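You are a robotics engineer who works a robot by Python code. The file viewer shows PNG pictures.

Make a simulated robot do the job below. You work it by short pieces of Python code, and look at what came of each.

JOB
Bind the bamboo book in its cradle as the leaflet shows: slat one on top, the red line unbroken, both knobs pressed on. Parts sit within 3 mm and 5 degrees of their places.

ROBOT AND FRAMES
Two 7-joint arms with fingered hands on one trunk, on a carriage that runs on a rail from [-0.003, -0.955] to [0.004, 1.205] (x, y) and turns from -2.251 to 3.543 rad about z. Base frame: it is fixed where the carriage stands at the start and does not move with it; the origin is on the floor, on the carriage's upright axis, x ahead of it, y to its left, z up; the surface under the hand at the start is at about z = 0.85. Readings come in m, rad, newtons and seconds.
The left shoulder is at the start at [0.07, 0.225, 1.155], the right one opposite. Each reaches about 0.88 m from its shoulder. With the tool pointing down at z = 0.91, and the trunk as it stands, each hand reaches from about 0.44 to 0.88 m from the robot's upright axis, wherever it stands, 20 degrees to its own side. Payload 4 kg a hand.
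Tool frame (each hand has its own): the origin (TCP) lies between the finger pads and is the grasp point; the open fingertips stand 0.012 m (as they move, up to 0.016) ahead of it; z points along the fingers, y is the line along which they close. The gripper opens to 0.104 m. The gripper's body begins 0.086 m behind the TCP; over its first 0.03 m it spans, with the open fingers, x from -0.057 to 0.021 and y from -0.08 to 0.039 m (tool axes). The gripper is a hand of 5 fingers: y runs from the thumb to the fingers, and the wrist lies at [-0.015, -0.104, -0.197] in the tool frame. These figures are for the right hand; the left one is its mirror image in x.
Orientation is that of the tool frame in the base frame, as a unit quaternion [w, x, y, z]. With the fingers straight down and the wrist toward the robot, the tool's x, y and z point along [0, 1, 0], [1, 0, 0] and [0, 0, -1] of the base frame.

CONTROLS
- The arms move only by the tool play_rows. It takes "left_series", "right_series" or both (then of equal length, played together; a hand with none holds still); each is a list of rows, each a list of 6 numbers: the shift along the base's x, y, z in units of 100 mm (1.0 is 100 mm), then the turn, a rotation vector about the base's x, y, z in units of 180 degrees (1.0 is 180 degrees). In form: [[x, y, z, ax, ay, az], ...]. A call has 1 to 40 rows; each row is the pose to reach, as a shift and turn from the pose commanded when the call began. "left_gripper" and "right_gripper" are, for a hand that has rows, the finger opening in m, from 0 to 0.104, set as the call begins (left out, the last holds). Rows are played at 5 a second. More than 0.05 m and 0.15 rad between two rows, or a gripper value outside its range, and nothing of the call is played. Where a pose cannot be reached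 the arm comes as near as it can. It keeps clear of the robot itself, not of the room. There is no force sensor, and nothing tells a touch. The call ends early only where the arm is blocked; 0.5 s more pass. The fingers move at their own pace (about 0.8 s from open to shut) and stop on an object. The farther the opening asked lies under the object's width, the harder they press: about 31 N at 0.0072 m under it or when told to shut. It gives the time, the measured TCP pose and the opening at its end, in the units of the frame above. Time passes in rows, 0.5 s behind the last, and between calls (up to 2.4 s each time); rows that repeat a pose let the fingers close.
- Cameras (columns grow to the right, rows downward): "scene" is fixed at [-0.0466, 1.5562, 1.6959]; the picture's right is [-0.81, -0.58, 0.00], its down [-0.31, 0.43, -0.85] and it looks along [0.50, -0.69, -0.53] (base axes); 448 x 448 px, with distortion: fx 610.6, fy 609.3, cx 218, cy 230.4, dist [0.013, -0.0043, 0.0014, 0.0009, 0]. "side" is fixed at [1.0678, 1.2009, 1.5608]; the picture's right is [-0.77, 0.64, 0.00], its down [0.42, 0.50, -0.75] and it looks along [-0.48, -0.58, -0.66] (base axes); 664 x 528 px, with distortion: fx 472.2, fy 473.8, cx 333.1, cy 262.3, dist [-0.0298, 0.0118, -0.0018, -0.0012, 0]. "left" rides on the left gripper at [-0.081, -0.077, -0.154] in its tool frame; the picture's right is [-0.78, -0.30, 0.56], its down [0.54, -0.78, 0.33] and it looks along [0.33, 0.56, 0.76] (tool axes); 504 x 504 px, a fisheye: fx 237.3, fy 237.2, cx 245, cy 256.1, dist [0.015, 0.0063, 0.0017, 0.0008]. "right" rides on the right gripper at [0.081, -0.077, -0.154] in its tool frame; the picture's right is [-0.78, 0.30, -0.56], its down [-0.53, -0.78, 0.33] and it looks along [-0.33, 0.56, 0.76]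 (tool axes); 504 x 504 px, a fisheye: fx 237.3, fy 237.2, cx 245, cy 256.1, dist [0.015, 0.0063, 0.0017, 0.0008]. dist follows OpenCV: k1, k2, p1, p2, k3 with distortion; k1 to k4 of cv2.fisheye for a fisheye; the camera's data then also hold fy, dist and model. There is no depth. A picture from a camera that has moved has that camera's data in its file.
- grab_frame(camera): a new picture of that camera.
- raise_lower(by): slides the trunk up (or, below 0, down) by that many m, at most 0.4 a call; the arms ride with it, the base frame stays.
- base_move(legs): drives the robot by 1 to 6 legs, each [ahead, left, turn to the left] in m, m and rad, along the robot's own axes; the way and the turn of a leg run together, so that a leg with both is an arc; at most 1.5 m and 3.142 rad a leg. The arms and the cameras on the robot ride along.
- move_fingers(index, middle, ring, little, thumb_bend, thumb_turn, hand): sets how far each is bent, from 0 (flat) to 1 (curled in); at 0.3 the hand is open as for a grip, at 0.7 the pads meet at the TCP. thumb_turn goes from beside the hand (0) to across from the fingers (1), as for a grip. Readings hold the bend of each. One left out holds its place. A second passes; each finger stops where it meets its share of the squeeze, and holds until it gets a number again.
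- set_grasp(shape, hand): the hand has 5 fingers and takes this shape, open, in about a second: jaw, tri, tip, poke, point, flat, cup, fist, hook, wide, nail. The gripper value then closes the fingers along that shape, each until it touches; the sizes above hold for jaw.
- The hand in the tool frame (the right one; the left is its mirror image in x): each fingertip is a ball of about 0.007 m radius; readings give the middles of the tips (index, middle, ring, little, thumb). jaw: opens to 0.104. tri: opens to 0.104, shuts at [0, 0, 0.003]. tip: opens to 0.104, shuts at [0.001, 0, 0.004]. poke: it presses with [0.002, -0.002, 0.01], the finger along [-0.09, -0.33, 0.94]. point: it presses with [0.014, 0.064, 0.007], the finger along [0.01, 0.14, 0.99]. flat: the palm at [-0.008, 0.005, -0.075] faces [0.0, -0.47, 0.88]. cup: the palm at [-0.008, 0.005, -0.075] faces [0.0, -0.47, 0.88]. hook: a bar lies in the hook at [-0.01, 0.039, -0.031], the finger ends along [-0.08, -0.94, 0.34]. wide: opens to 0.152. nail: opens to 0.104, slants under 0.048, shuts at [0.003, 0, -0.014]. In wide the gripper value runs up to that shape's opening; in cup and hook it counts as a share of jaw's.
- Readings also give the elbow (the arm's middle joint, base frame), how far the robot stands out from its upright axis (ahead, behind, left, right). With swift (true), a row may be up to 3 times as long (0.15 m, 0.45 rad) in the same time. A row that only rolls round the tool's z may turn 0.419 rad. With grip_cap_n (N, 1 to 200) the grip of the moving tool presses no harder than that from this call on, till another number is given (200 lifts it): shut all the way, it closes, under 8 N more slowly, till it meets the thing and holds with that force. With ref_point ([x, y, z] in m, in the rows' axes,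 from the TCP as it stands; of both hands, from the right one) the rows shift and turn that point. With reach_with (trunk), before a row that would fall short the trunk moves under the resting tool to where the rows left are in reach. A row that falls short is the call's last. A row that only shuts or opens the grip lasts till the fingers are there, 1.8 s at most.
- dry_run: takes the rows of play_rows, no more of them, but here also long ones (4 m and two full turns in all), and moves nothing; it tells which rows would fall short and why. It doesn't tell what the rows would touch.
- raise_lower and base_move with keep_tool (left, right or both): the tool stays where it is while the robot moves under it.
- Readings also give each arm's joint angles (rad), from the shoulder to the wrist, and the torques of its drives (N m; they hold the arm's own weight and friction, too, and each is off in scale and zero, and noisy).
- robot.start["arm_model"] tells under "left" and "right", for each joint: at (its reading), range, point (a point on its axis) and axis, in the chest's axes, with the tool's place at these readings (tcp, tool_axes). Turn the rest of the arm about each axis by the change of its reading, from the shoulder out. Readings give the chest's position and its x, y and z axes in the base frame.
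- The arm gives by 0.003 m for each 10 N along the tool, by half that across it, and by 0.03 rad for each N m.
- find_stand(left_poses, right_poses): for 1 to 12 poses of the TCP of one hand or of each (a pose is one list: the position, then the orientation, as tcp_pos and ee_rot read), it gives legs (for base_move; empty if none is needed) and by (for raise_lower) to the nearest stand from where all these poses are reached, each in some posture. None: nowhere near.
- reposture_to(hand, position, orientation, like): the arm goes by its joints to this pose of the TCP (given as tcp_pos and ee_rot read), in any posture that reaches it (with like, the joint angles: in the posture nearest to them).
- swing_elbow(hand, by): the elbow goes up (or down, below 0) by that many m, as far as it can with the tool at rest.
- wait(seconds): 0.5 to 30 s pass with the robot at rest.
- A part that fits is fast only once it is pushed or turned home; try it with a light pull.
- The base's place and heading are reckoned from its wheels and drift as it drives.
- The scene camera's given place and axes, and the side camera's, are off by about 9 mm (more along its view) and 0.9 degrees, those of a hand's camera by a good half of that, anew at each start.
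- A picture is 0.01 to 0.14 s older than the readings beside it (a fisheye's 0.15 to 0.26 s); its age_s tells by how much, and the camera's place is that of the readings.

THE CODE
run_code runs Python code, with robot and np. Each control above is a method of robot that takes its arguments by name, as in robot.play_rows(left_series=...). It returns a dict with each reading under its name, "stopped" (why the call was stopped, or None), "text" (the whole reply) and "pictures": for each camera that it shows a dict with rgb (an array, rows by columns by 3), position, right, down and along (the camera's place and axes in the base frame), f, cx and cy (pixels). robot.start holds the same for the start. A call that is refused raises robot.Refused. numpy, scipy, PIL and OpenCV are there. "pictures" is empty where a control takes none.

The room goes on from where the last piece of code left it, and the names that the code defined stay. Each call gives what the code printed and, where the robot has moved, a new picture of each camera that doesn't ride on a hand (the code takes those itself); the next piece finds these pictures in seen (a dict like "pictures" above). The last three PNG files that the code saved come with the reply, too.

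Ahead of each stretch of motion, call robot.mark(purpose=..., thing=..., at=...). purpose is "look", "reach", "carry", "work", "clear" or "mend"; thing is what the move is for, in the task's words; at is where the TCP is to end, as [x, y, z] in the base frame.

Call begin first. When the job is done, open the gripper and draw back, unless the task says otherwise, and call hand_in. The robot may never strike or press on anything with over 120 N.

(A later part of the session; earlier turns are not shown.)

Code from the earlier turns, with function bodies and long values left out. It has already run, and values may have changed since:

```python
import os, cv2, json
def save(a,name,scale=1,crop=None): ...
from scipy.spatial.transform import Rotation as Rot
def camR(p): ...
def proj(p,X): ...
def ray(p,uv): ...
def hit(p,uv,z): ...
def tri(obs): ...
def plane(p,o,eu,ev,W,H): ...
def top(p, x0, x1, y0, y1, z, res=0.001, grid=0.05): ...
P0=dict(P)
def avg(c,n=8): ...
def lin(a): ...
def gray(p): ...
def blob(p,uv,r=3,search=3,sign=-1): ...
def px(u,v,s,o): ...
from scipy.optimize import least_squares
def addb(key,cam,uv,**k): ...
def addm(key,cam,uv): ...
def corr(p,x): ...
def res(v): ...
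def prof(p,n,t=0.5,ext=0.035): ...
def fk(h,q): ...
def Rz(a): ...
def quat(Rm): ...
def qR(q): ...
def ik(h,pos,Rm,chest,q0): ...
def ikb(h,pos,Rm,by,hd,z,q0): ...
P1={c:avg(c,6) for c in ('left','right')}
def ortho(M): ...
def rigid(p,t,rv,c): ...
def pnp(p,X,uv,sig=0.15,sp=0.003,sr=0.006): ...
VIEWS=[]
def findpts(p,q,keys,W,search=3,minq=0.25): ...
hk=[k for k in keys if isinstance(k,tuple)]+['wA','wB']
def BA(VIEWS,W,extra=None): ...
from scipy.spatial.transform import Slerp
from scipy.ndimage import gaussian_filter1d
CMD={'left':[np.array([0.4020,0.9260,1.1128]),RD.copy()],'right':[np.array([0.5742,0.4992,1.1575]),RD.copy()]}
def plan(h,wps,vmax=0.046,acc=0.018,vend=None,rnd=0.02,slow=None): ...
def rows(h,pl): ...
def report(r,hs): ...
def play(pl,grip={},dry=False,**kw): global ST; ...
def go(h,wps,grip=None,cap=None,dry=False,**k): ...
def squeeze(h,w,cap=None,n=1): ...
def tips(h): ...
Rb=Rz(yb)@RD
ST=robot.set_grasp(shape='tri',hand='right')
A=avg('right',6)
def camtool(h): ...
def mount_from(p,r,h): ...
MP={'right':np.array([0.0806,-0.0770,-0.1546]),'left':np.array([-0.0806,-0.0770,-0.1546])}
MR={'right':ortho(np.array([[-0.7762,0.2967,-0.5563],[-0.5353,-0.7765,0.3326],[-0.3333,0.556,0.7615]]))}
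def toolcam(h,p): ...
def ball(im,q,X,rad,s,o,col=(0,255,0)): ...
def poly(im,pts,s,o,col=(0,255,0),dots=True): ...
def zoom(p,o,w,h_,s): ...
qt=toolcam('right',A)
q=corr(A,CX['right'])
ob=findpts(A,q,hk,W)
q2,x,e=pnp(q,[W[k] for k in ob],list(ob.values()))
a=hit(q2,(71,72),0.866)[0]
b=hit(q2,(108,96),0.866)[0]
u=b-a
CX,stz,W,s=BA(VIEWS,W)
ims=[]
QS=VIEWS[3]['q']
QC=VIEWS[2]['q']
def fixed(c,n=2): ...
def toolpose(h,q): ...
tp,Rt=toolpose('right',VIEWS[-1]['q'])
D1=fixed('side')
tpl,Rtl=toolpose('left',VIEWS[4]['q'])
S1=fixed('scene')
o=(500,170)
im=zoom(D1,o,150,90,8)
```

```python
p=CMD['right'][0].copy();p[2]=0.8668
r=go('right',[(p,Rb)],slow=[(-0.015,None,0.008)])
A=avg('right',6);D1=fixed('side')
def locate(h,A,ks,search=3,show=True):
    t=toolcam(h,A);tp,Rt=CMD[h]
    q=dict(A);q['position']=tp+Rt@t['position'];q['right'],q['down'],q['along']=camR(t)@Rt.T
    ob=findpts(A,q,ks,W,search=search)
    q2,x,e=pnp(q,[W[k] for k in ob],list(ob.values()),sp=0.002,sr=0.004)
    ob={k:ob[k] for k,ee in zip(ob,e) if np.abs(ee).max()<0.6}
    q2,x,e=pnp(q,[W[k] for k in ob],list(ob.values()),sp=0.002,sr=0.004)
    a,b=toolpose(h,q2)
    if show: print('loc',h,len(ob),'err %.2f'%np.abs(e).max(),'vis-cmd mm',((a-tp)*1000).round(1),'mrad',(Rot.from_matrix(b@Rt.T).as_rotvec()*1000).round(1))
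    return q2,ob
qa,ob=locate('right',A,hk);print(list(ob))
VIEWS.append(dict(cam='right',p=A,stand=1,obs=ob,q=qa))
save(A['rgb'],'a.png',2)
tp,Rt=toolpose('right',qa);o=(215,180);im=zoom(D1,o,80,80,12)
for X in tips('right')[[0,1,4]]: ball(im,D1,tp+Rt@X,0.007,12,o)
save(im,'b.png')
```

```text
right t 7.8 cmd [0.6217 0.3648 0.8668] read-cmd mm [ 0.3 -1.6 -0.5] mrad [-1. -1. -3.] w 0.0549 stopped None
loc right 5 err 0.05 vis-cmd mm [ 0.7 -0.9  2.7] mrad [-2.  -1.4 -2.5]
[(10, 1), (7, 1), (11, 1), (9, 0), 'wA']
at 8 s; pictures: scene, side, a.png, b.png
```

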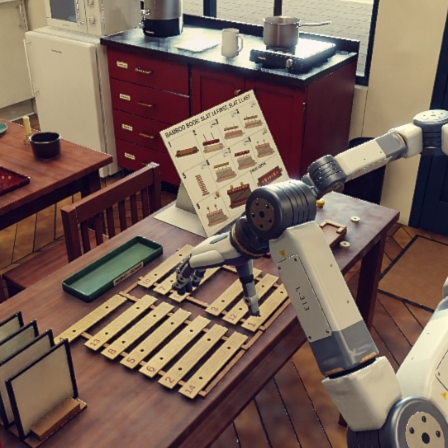

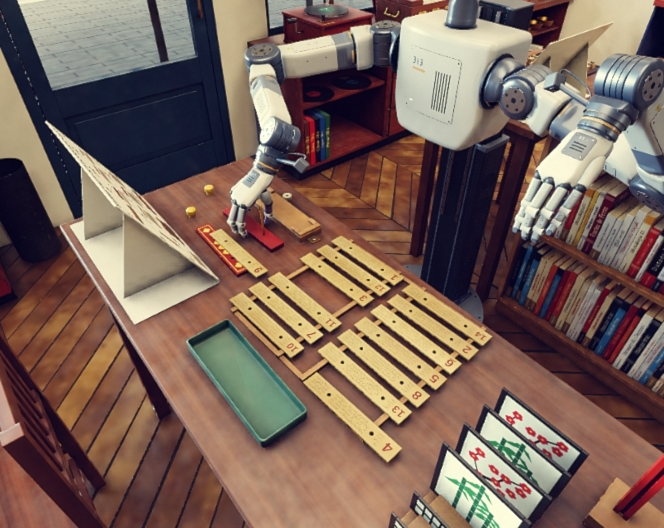

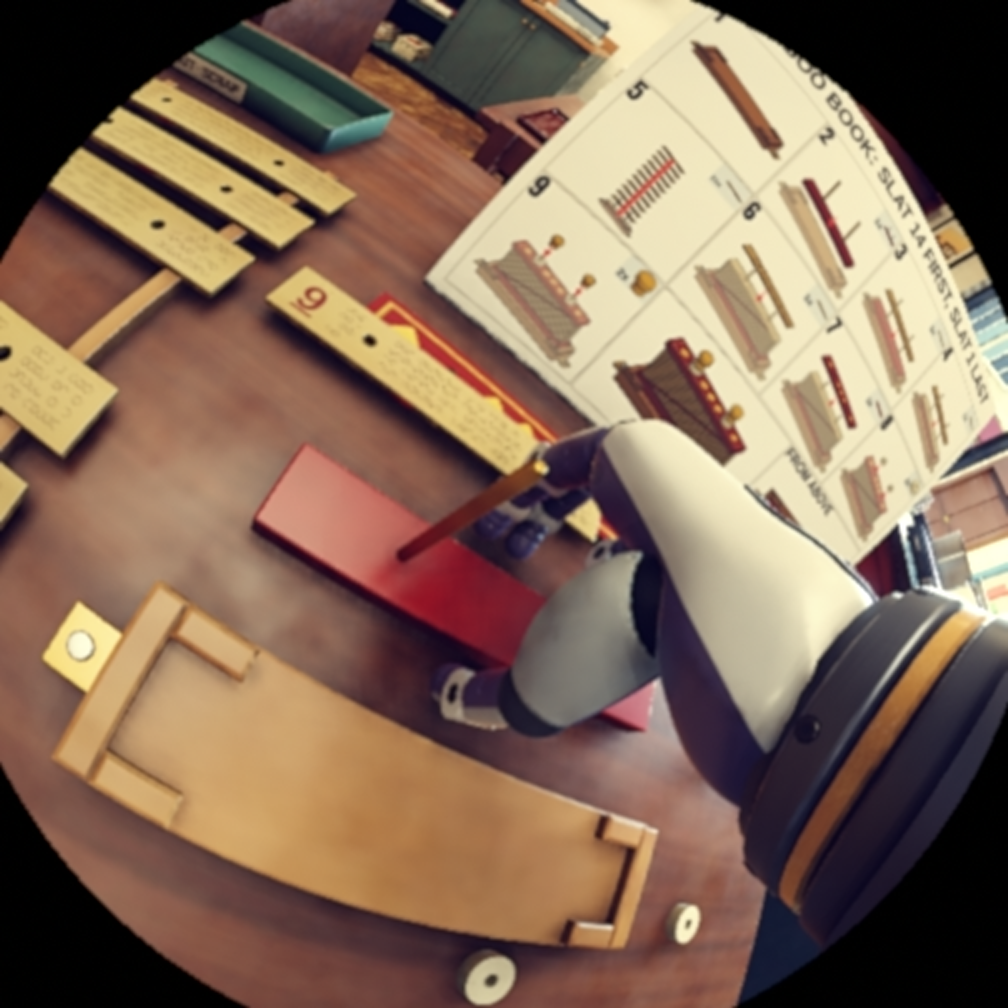

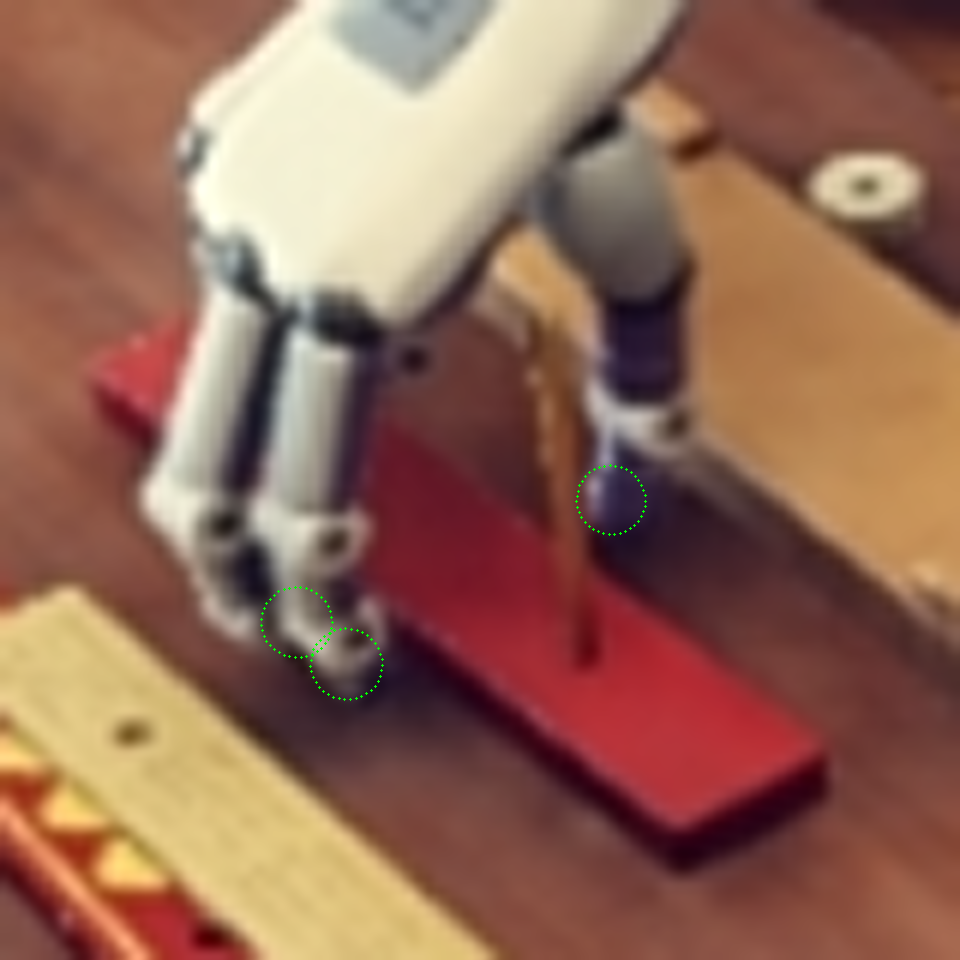

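```python
ob=VIEWS[-1]['obs']
ob['wB']=blob(A,(342.5,461.5),r=2.5,search=1)[0];ob['sL']=np.array([80/2-.25,645.5/2-.25]);ob['bL']=np.array([404/2-.25,555/2-.25])
CX,stz,W,s=BA(VIEWS,W)
print({c:x.round(4) for c,x in CX.items()},stz.round(4),s.cost)
for V in VIEWS: print(V['cam'],V['dv'].round(4))
QS=VIEWS[3]['q'];QC=VIEWS[2]['q']
V=VIEWS[-1];print({k:(proj(V['q'],W[k])-uv).round(2).tolist() for k,uv in V['obs'].items()});print(toolpose('right',V['q'])[0],toolpose('right',VIEWS[-2]['q'])[0])
print(ST['right_joint torques'],tips('right'))
r=squeeze('right',0.0,cap=18);print(tips('right'))
A2=avg('right',6)
o=(110,200);im=zoom(A2,o,230,180,5);qt=toolcam('right',A2)
for X in tips('right')[[0,1,4]]: ball(im,qt,X,0.007,5,o)
save(im,'a.png')
```

```text
{'left': array([-0.0011, -0.001 ,  0.0047, -0.0023,  0.0105, -0.0001]), 'right': array([ 0.0005,  0.0016, -0.0024,  0.0052, -0.0004,  0.0012]), 'scene': array([ 0.0002, -0.0027, -0.0023,  0.0116, -0.0063, -0.0028]), 'side': array([-0.0013,  0.0009,  0.0065, -0.0001,  0.0011, -0.0041])} [-7.000e-04 -1.100e-03  1.000e-04  8.649e-01] 65.66108841594601
left [ 0.0002 -0.0001  0.0002  0.0007 -0.0001  0.0005]
right [-0.0003  0.0002 -0.0002  0.0006  0.0006 -0.0004]
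scene [ 0. -0.  0.  0.  0. -0.]
side [-0.  0.  0.  0.  0. -0.]
left [ 0.      0.0002 -0.0003 -0.0011  0.0004 -0.0005]
right [-0.     -0.0003 -0.     -0.0008  0.0001  0.001 ]
right [ 0.0004 -0.0005 -0.0007  0.0004 -0.0005 -0.0002]
right [-0.0003  0.0006  0.0021 -0.0001 -0.0004 -0.0001]
{(10, 1): [-0.0, -0.01], (7, 1): [-0.01, 0.01], (11, 1): [0.02, -0.0], (9, 0): [-0.0, -0.03], 'wA': [-0.01, 0.06], 'wB': [0.06, 0.22], 'sL': [0.24, 0.03], 'bL': [-0.19, 0.2]}
[0.62264224 0.36352981 0.86888158] [0.62132909 0.36369283 0.96407679]
[18.87, 0.54, 7.99, 1.56, -0.52, -0.28, -0.03] [[ 0.0089  0.035   0.0037]
 [-0.0088  0.035   0.0034]
 [-0.0257 -0.0072 -0.0553]
 [-0.0375 -0.0078 -0.0619]
 [ 0.0001 -0.036   0.0027]]
right t 9.6 cmd [0.6217 0.3648 0.8668] read-cmd mm [-0.  -1.4 -0.6] mrad [-3. -3. -1.] w 0.0325 stopped None
[[ 0.009   0.0223  0.0044]
 [-0.0083  0.0229  0.0036]
 [-0.0249 -0.0071 -0.0598]
 [-0.0362 -0.0078 -0.066 ]
 [-0.0003 -0.0248  0.0032]]
at 10 s; pictures: scene, side, a.png
```

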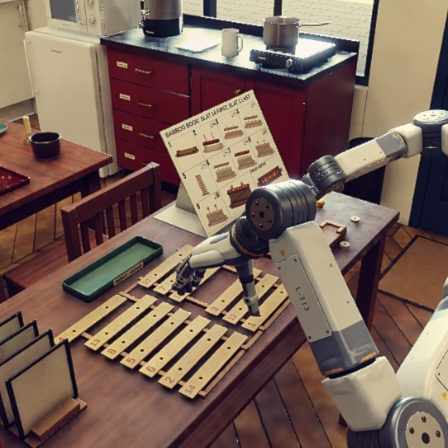

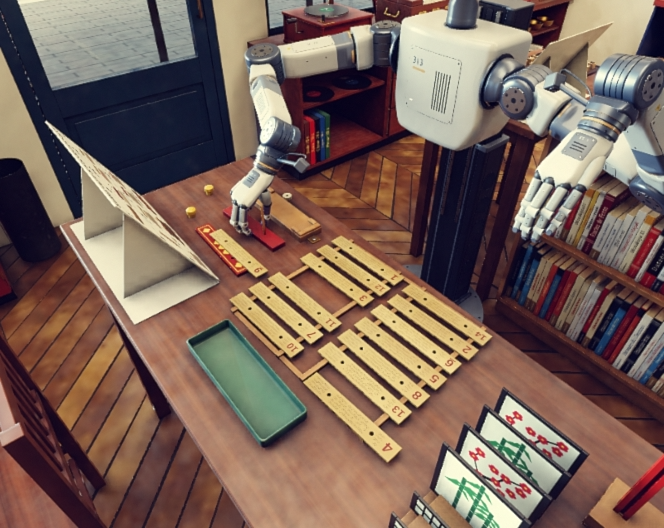

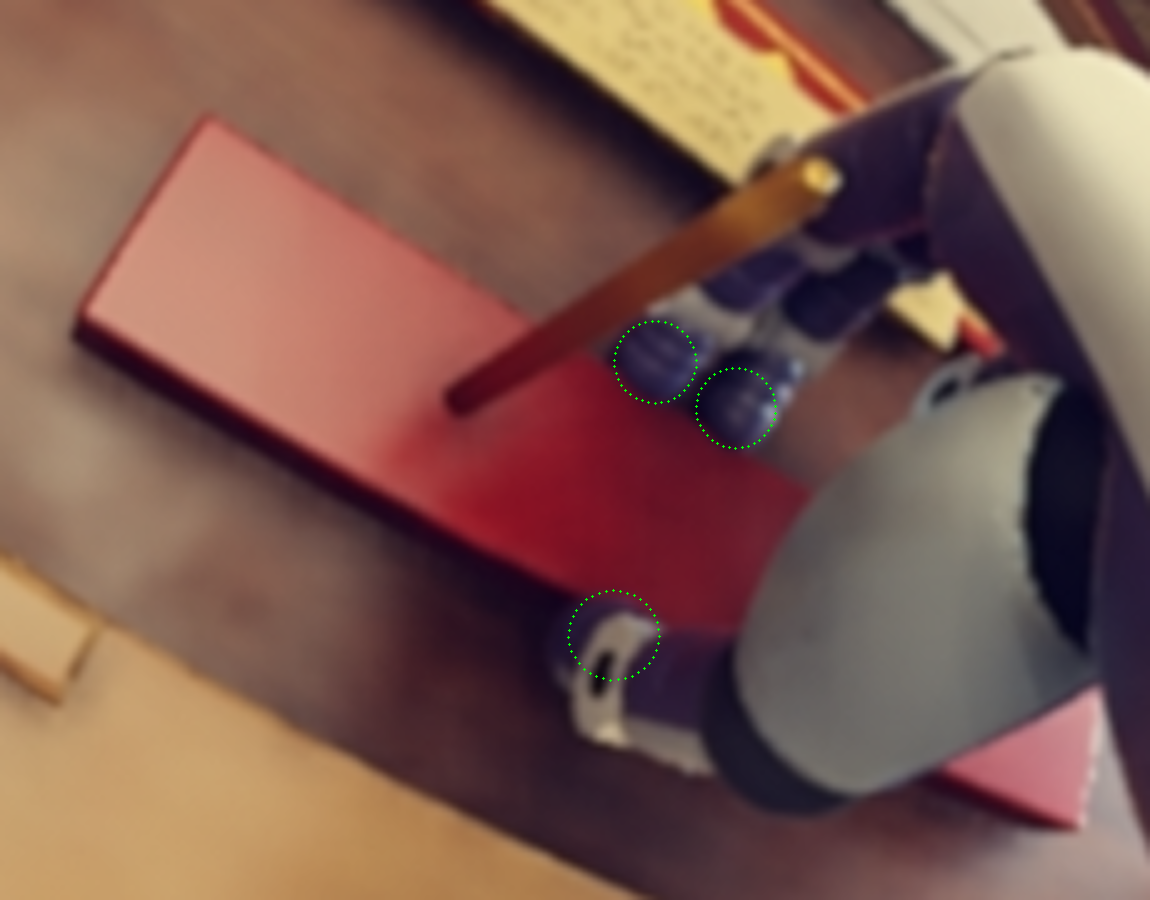

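```python
r=robot.grab_frame(camera='right');print(r['text'])
A3=avg('right',6);print(A3['age_s'],A3['position'],A2['position'],np.abs(A3['rgb'].astype(float)-A2['rgb']).mean())
qa,ob=locate('right',A3,hk);print(list(ob))
qa2,ob=locate('right',A2,hk)
print(P1['right']['age_s'],A['age_s'],A2['age_s'])
save(top(qa,0.58,0.66,0.22,0.48,0.8649,0.0002,0.01),'a.png')
```

```text
taken
0.226 [0.5423 0.4408 1.021 ] [0.5423 0.4408 1.021 ] 0.36243123792726967
loc right 6 err 0.12 vis-cmd mm [ 0.6 -1.1 -1.1] mrad [-1.6 -2.3 -2.4]
[(10, 1), (7, 1), (11, 1), (9, 0), 'wA', 'wB']
loc right 6 err 0.12 vis-cmd mm [ 0.6 -1.1 -1.1] mrad [-1.6 -2.3 -2.4]
0.225 0.243 0.226
at 10 s; pictures: a.png
```

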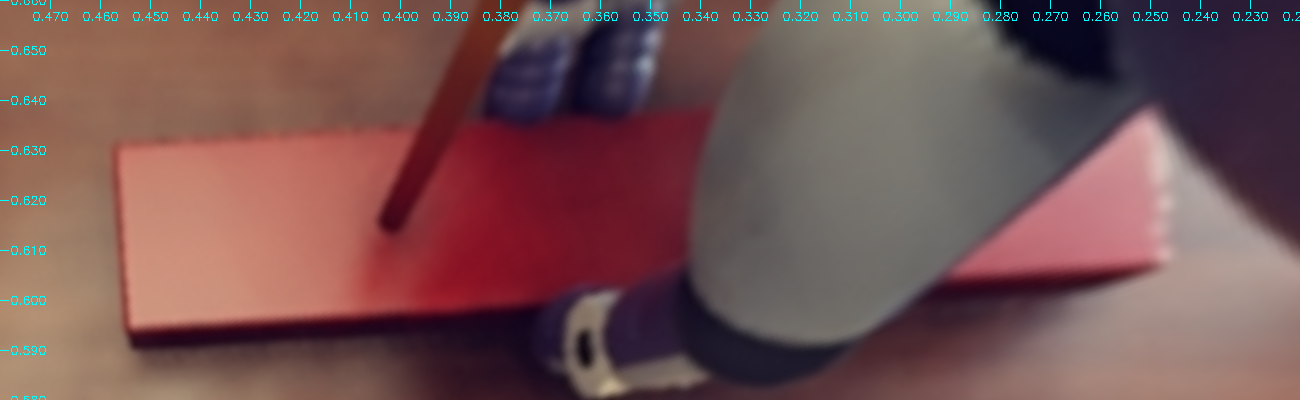

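```python
VIEWS[-1]=dict(cam='right',p=A3,stand=1,obs=ob,q=qa)
from scipy.ndimage import map_coordinates
def chan(p,mode):
    a=p['rgb'].astype(float)/255
    if mode=='slat': return a[...,1]*0.7+a[...,0]*0.3
    if mode=='red': return a[...,0]
    return a.mean(-1)
def pose_apply(T,X): return T[0]+np.asarray(X)@T[1].T
def pose_upd(T,x): return (T[0]+x[:3],Rot.from_rotvec(x[3:6]).as_matrix()@T[1])
def seg(a,b,nrm,step=0.003):
    a=np.array(a,float);b=np.array(b,float);n=max(2,int(np.linalg.norm(b-a)/step)+1)
    return [(a+(b-a)*t,(b-a)/np.linalg.norm(b-a),np.array(nrm,float)) for t in np.linspace(0,1,n)]
def edges(q,T,E,mode,rng=3,sign=-1,thr=0.04):
    g=chan(q,mode);X=pose_apply(T,[e[0] for e in E]);u=proj(q,X)
    t=proj(q,X+np.array([e[1] for e in E])@T[1].T*1e-3)-u;t/=np.linalg.norm(t,axis=1)[:,None]
    n=np.c_[-t[:,1],t[:,0]];o=proj(q,X+np.array([e[2] for e in E])@T[1].T*1e-3)-u;n*=np.sign((n*o).sum(1))[:,None]
    s=np.arange(-rng-1,rng+1.01,0.2);Pp=u[:,None,None,:]+s[None,:,None,None]*n[:,None,None,:]+np.array([-1,0,1.])[None,None,:,None]*t[:,None,None,:]
    I=map_coordinates(g,[Pp[...,1],Pp[...,0]],order=3,mode='nearest').mean(2)
    d=gaussian_filter1d(I,2.0,axis=1,order=1)*5;d=np.abs(d) if sign==0 else sign*d
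    out=[]
    for i in range(len(E)):
        j=5+d[i,5:-5].argmax()
        if d[i,j]<thr or j in(5,len(s)-6): continue
        a,b,c=d[i,j-1:j+2];out.append((E[i][0],u[i]+n[i]*(s[j]+0.2*0.5*(a-c)/(a-2*b+c)),n[i]))
    return out
def fitpose(T,items,sp=(0.003,)*3,sr=(0.02,)*3,rngs=(4,2,1.5),pts=()):
    """items: (cam,edge list,mode,sign); pts: (cam,Xobj,uv,sigma)"""
    x=np.zeros(6)
    for rg in rngs:
        M=[(q,edges(q,pose_upd(T,x),E,mode,rg,sign)) for q,E,mode,sign in items]
        M=[(q,np.array([a[0] for a in m]),np.array([a[1] for a in m]),np.array([a[2] for a in m])) for q,m in M if m]
        def f(x):
            Tn=pose_upd(T,x)
            return np.concatenate([((proj(q,pose_apply(Tn,X))-u)*n).sum(1)/0.3 for q,X,u,n in M]+[(proj(q,pose_apply(Tn,X))-uv)/sg for q,X,uv,sg in pts]+[x[:3]/sp,x[3:]/sr])
        s=least_squares(f,x,loss='cauchy',x_scale=0.01);x=s.x
    Tn=pose_upd(T,x)
    rs=[((proj(q,pose_apply(Tn,X))-u)*n).sum(1) for q,X,u,n in M]
    return Tn,[(len(r),round(float(np.median(np.abs(r))),2)) for r in rs],M
def rect(Lh,Wh,z=0,step=0.003):
    return [e[0] for e in seg([-Wh,-Lh,z],[-Wh,Lh,z],[0,0,0],step)+seg([Wh,-Lh,z],[Wh,Lh,z],[0,0,0],step)+seg([-Wh,Lh,z],[Wh,Lh,z],[0,0,0],step)+seg([-Wh,-Lh,z],[Wh,-Lh,z],[0,0,0],step)]
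def pstr(T): return '%s rpy(mrad) %s'%(T[0].round(4),(Rot.from_matrix(T[1]).as_rotvec()*1000).round(1))
def EB(Lh=0.104,Wh=0.018):
    return seg([-Wh,0.03,0],[-Wh,0.1,0],[-1,0,0])+seg([Wh,0.047,0],[Wh,0.1,0],[1,0,0])+seg([-Wh+.003,Lh,0],[Wh-.003,Lh,0],[0,1,0])+seg([-Wh,-0.1,0],[-Wh,-0.068,0],[-1,0,0])+seg([-Wh+.003,-Lh,0],[Wh-.008,-Lh,0],[0,-1,0])
TB,info,M=fitpose((np.array([0.6192,0.3515,0.8649]),Rz(0.0676)),[(qa,EB(),'red',-1)],sp=(0.002,0.002,0.001),sr=(0.005,0.01,0.02))
print(pstr(TB),info)
o=(110,200);im=zoom(qa,o,230,180,5);poly(im,proj(qa,pose_apply(TB,rect(0.104,0.018))),5,o);poly(im,M[0][2],5,o,(0,255,255))
poly(im,proj(qa,pose_apply(TB,[[0,0.05,z] for z in np.arange(0,0.0821,0.004)])),5,o);save(im,'a.png')
```

```text
[0.6183 0.3515 0.8658] rpy(mrad) [  0.2 -21.4  62.4] [(72, 0.07)]
at 10 s; pictures: a.png
```

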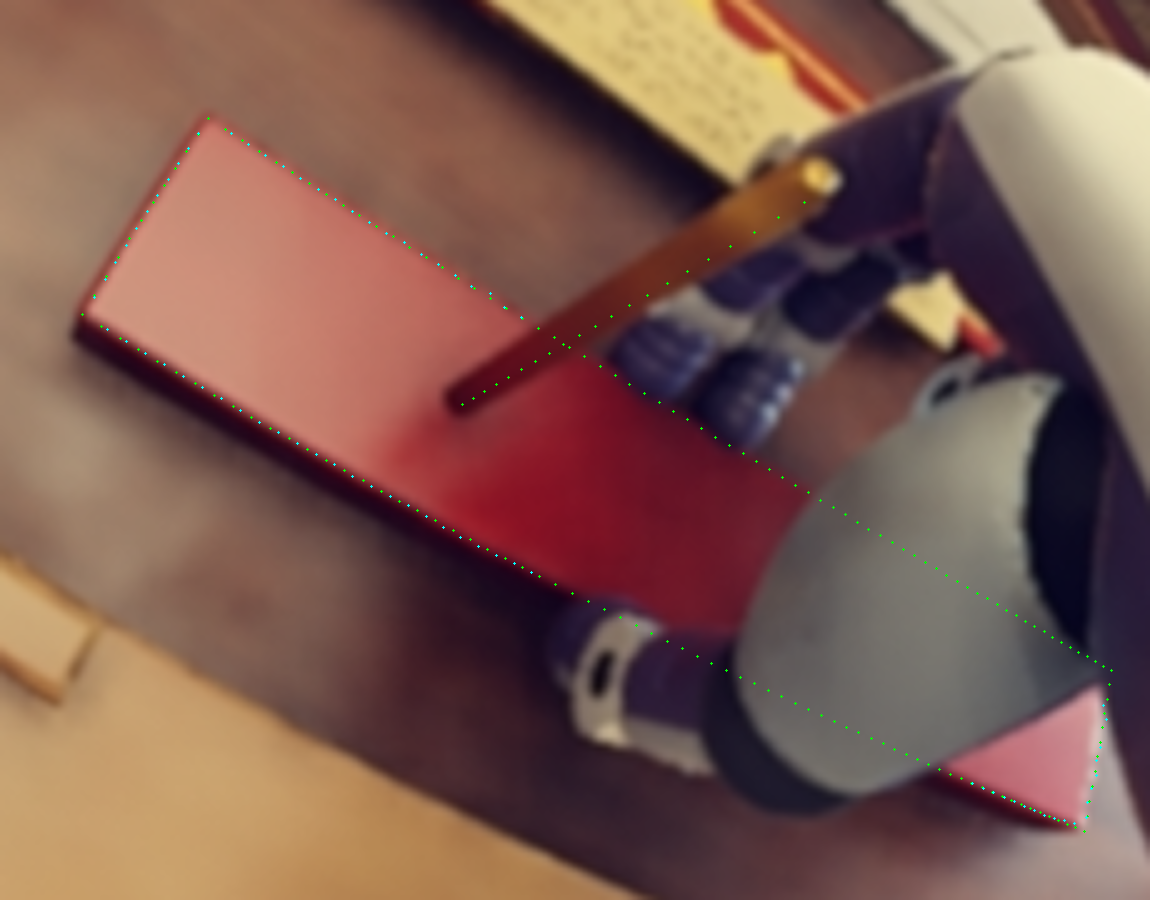

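```python
CR=np.array([0.5278,0.3507,0.8675]);YC=-0.006
def retarget(h,Tnow,Tgoal):
    dR=Tgoal[1]@Tnow[1].T
    return Tgoal[0]+dR@(CMD[h][0]-Tnow[0]),dR@CMD[h][1]
TB=(np.array([0.6187,0.3515,0.8649]),Rz(0.063))
pg,Rg=retarget('right',TB,(np.array([CR[0],CR[1],0.8745+0.012+0.004]),Rz(YC)))
p0,R0=CMD['right'];print(pg)
robot.mark(purpose="carry",thing="back board into the cradle",at=[pg[0],pg[1],pg[2]-0.011])
r=go('right',[(p0+[0,0,0.045],R0),(pg+[0,0,0.02],Rg),(pg,Rg)],vmax=0.03,acc=0.012,rnd=0.02,slow=[(0,0.008,0.008)])
```

```text
[0.53175008 0.36374669 0.8924    ]
right t 11.6 cmd [0.5318 0.3637 0.8924] read-cmd mm [-0.4 -2.3  0.3] mrad [-0. -3.  3.] w 0.0304 stopped None
at 12 s; pictures: scene, side
```

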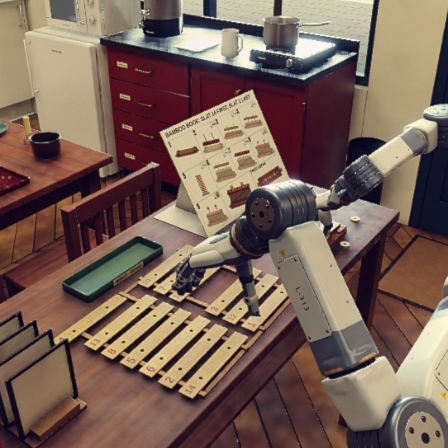

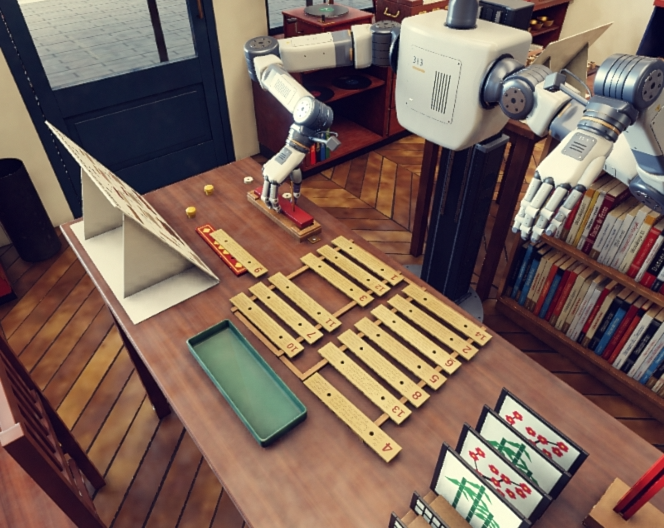

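```python
A=avg('right',6);qa,ob=locate('right',A,hk);print(list(ob),tips('right'))
T0=(np.array([CR[0],CR[1],0.8905]),Rz(YC))
TB,info,M=fitpose(T0,[(qa,EB(),'red',0)],sp=(0.002,0.002,0.001),sr=(0.02,0.004,0.02));print(pstr(TB),info)
o=(80,190);im=zoom(qa,o,270,200,5);poly(im,proj(qa,pose_apply(T0,rect(0.104,0.018))),5,o)
poly(im,proj(qa,pose_apply((np.array([CR[0],CR[1],0.8745]),Rz(YC)),rect(0.106,0.020))),5,o,(0,255,255))
poly(im,proj(qa,pose_apply((np.array([CR[0],CR[1],0.8745]),Rz(YC)),rect(0.1185,0.0325))),5,o,(0,255,255))
poly(im,proj(qa,pose_apply(T0,[[0,0.05,z] for z in np.arange(0,0.0821,0.004)])),5,o);save(im,'a.png')
D1=fixed('side');o=(235,165);im=zoom(D1,o,100,90,10);poly(im,proj(D1,pose_apply(T0,rect(0.104,0.018))),10,o);save(im,'b.png')
```

```text
loc right 8 err 0.15 vis-cmd mm [-0.1 -2.   3.5] mrad [-0.4 -4.1  1.6]
[(7, 1), (11, 0), (11, 1), (3, 1), (12, 1), (9, 0), (9, 1), 'wA'] [[ 0.0097  0.0215  0.0042]
 [-0.0077  0.0229  0.0039]
 [-0.0255 -0.0043 -0.0663]
 [-0.0376 -0.0046 -0.0709]
 [-0.0003 -0.0248  0.0032]]
[0.5266 0.3496 0.8947] rpy(mrad) [45.3 -0.4 -0.2] [(62, 0.11)]
at 12 s; pictures: a.png, b.png
```

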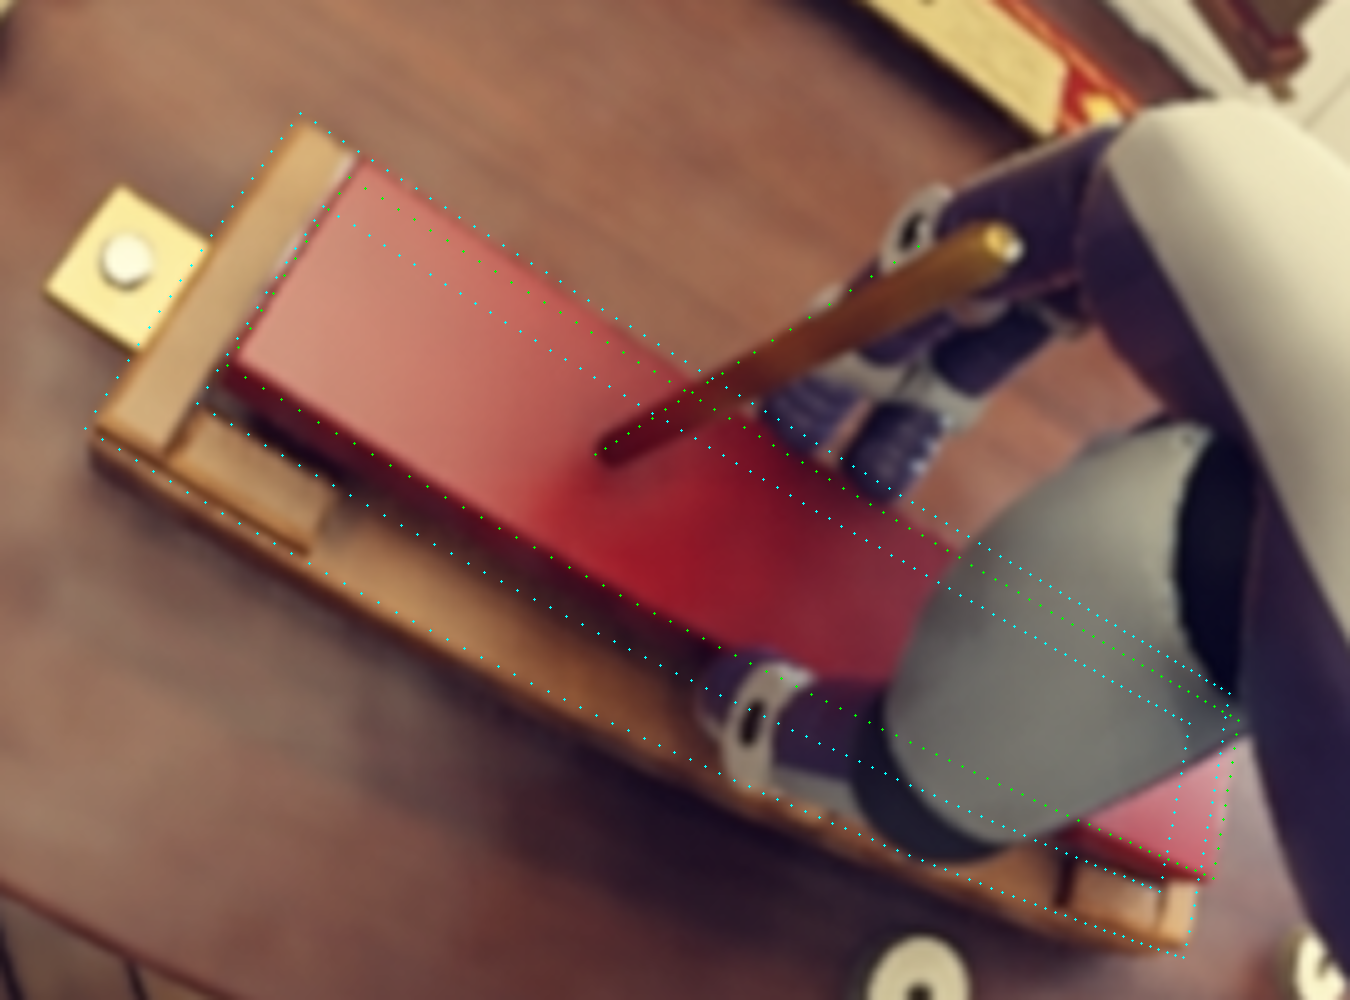

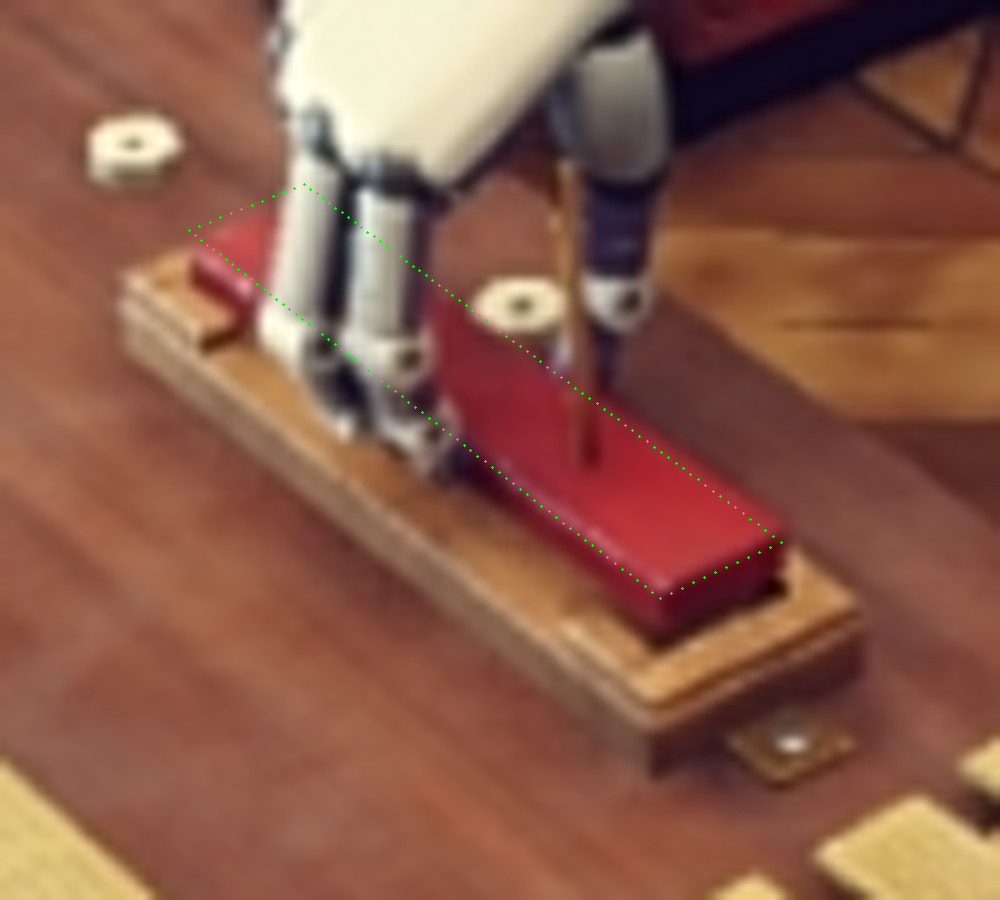

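```python
pts=[(qa,[0,0.05,0.0815],px(997,245,5,(80,190)),0.5),(qa,[0,0.05,0],px(610,453,5,(80,190)),0.5)]
T1=(np.array([0.5266,0.3496,0.8935]),Rot.from_rotvec([0.055,0,0]).as_matrix())
TB,info,M=fitpose(T1,[(qa,EB(),'red',0)],sp=(0.002,0.002,0.003),sr=(0.05,0.02,0.02),pts=pts,rngs=(2,1.5));print(pstr(TB),info)
o=(80,190);im=zoom(qa,o,270,200,5);poly(im,proj(qa,pose_apply(TB,rect(0.104,0.018))),5,o)
poly(im,proj(qa,pose_apply(TB,[[0,0.05,z] for z in np.arange(0,0.0821,0.004)])),5,o);save(im,'a.png')
TBn=(TB[0]+[0,0,-0.004],TB[1])
o=(235,165);im=zoom(D1,o,100,90,10);poly(im,proj(D1,pose_apply(TBn,rect(0.104,0.018))),10,o);save(im,'b.png')
```

```text
[0.5267 0.3497 0.8945] rpy(mrad) [42.  -6.2 -1.6] [(62, 0.1)]
at 12 s; pictures: a.png, b.png
```

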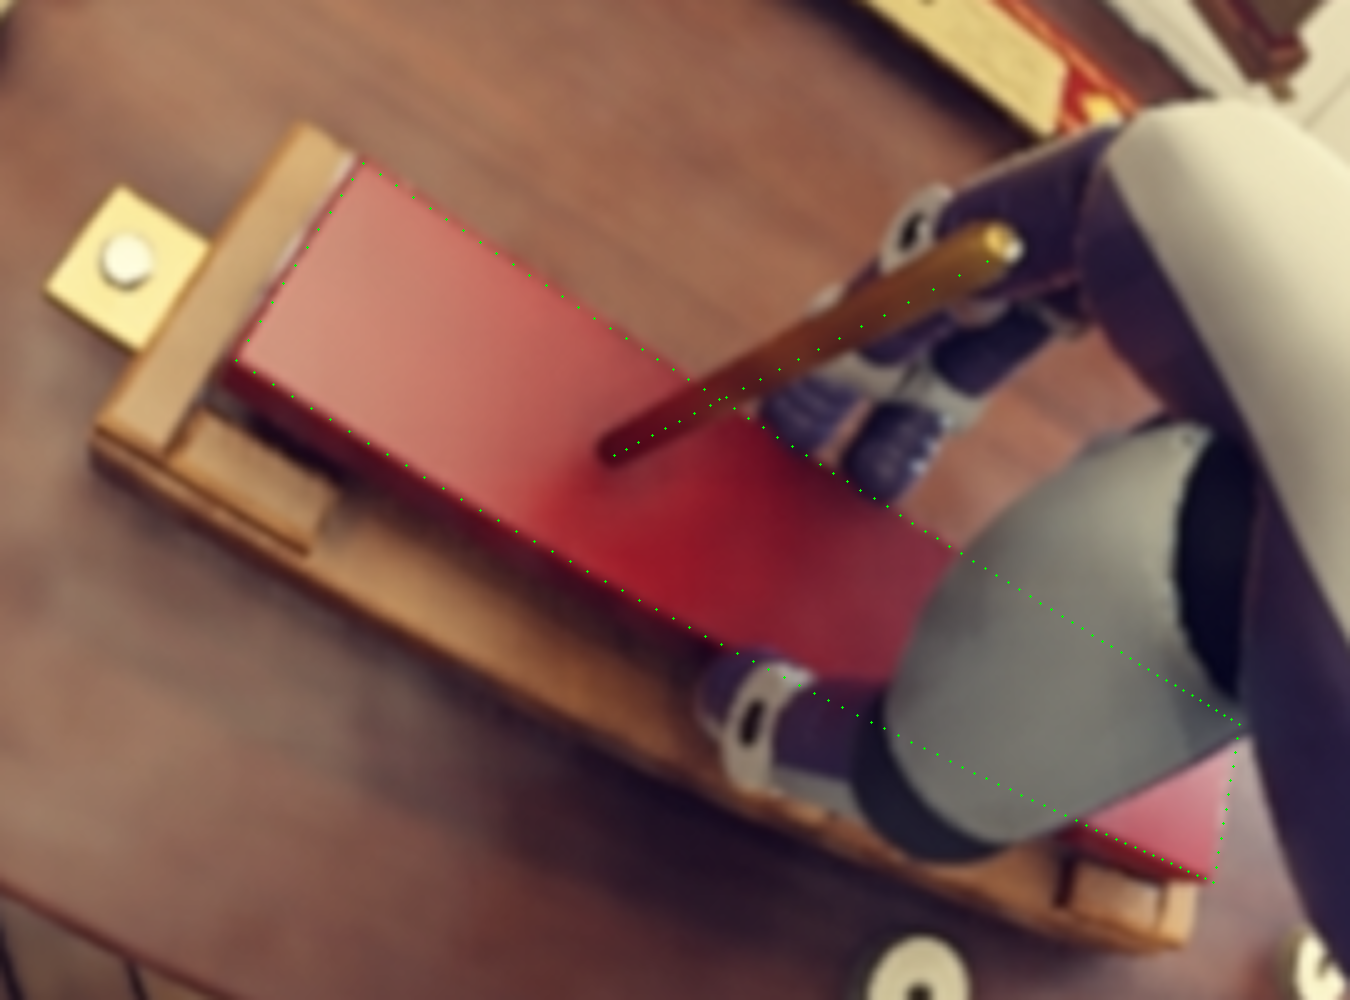

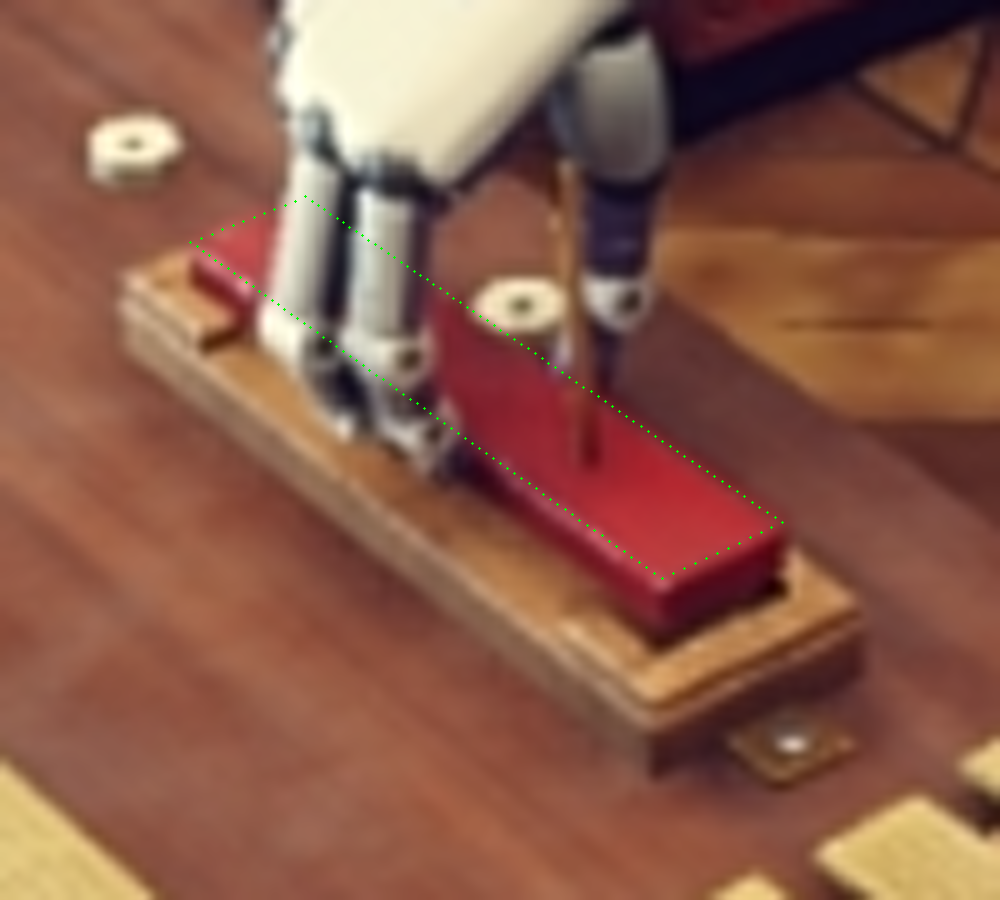

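```python
_plan0=plan
def plan(h,wps,ease=True,**k):
    pl=_plan0(h,wps,**k)
    if ease:
        a=pl[-2] if len(pl)>1 else tuple(CMD[h]);b=pl[-1];d=np.linalg.norm(b[0]-a[0])
        if d>0.0012:
            t=1-0.0005/d
            pl=pl[:-1]+[(a[0]+(b[0]-a[0])*t,Slerp([0,1],Rot.from_matrix([a[1],b[1]]))(t).as_matrix()),b]
    return pl
Tn=(np.array([0.5267,0.3497,0.8895]),Rot.from_rotvec([0.042,0,-0.0016]).as_matrix())
w1=retarget('right',Tn,(np.array([CR[0],CR[1],0.8875]),Rot.from_rotvec([0.015,0,YC]).as_matrix()))
w2=retarget('right',Tn,(np.array([CR[0],CR[1],0.8793]),Rz(YC)))
r=go('right',[w1,w2],vmax=0.006,rnd=0.002);print(r['right_joint torques'],tips('right'))
A=avg('right',6);qa,ob=locate('right',A,hk)
T0=(np.array([CR[0],CR[1],0.8795]),Rz(YC))
TB,info,M=fitpose(T0,[(qa,EB(),'red',0)],sp=(0.002,0.002,0.002),sr=(0.03,0.004,0.02));print(pstr(TB),info)
o=(80,190);im=zoom(qa,o,270,200,5);poly(im,proj(qa,pose_apply(T0,rect(0.104,0.018))),5,o);save(im,'a.png')
D1=fixed('side');o=(235,165);im=zoom(D1,o,100,90,10);poly(im,proj(D1,pose_apply(T0,rect(0.104,0.018))),10,o);save(im,'b.png')
```

```text
right t 12.6 cmd [0.5329 0.3648 0.8816] read-cmd mm [ 1.3 -0.9  7.5] mrad [ 5. -8.  2.] w 0.0303 stopped None
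[11.88, 0.4, 4.21, 0.6, 0.03, -0.09, -0.11] [[ 0.0097  0.0215  0.0042]
 [-0.0078  0.0219  0.0039]
 [-0.0255 -0.0043 -0.0663]
 [-0.0376 -0.0046 -0.0709]
 [ 0.0011 -0.0247  0.0031]]
loc right 2 err 0.01 vis-cmd mm [ 0.3 -0.4  6.3] mrad [-0.3 -1.   0.3]
[0.5306 0.3529 0.8797] rpy(mrad) [ 33.9   0.1 -12.5] [(47, 0.1)]
at 13 s; pictures: scene, side, a.png, b.png
```

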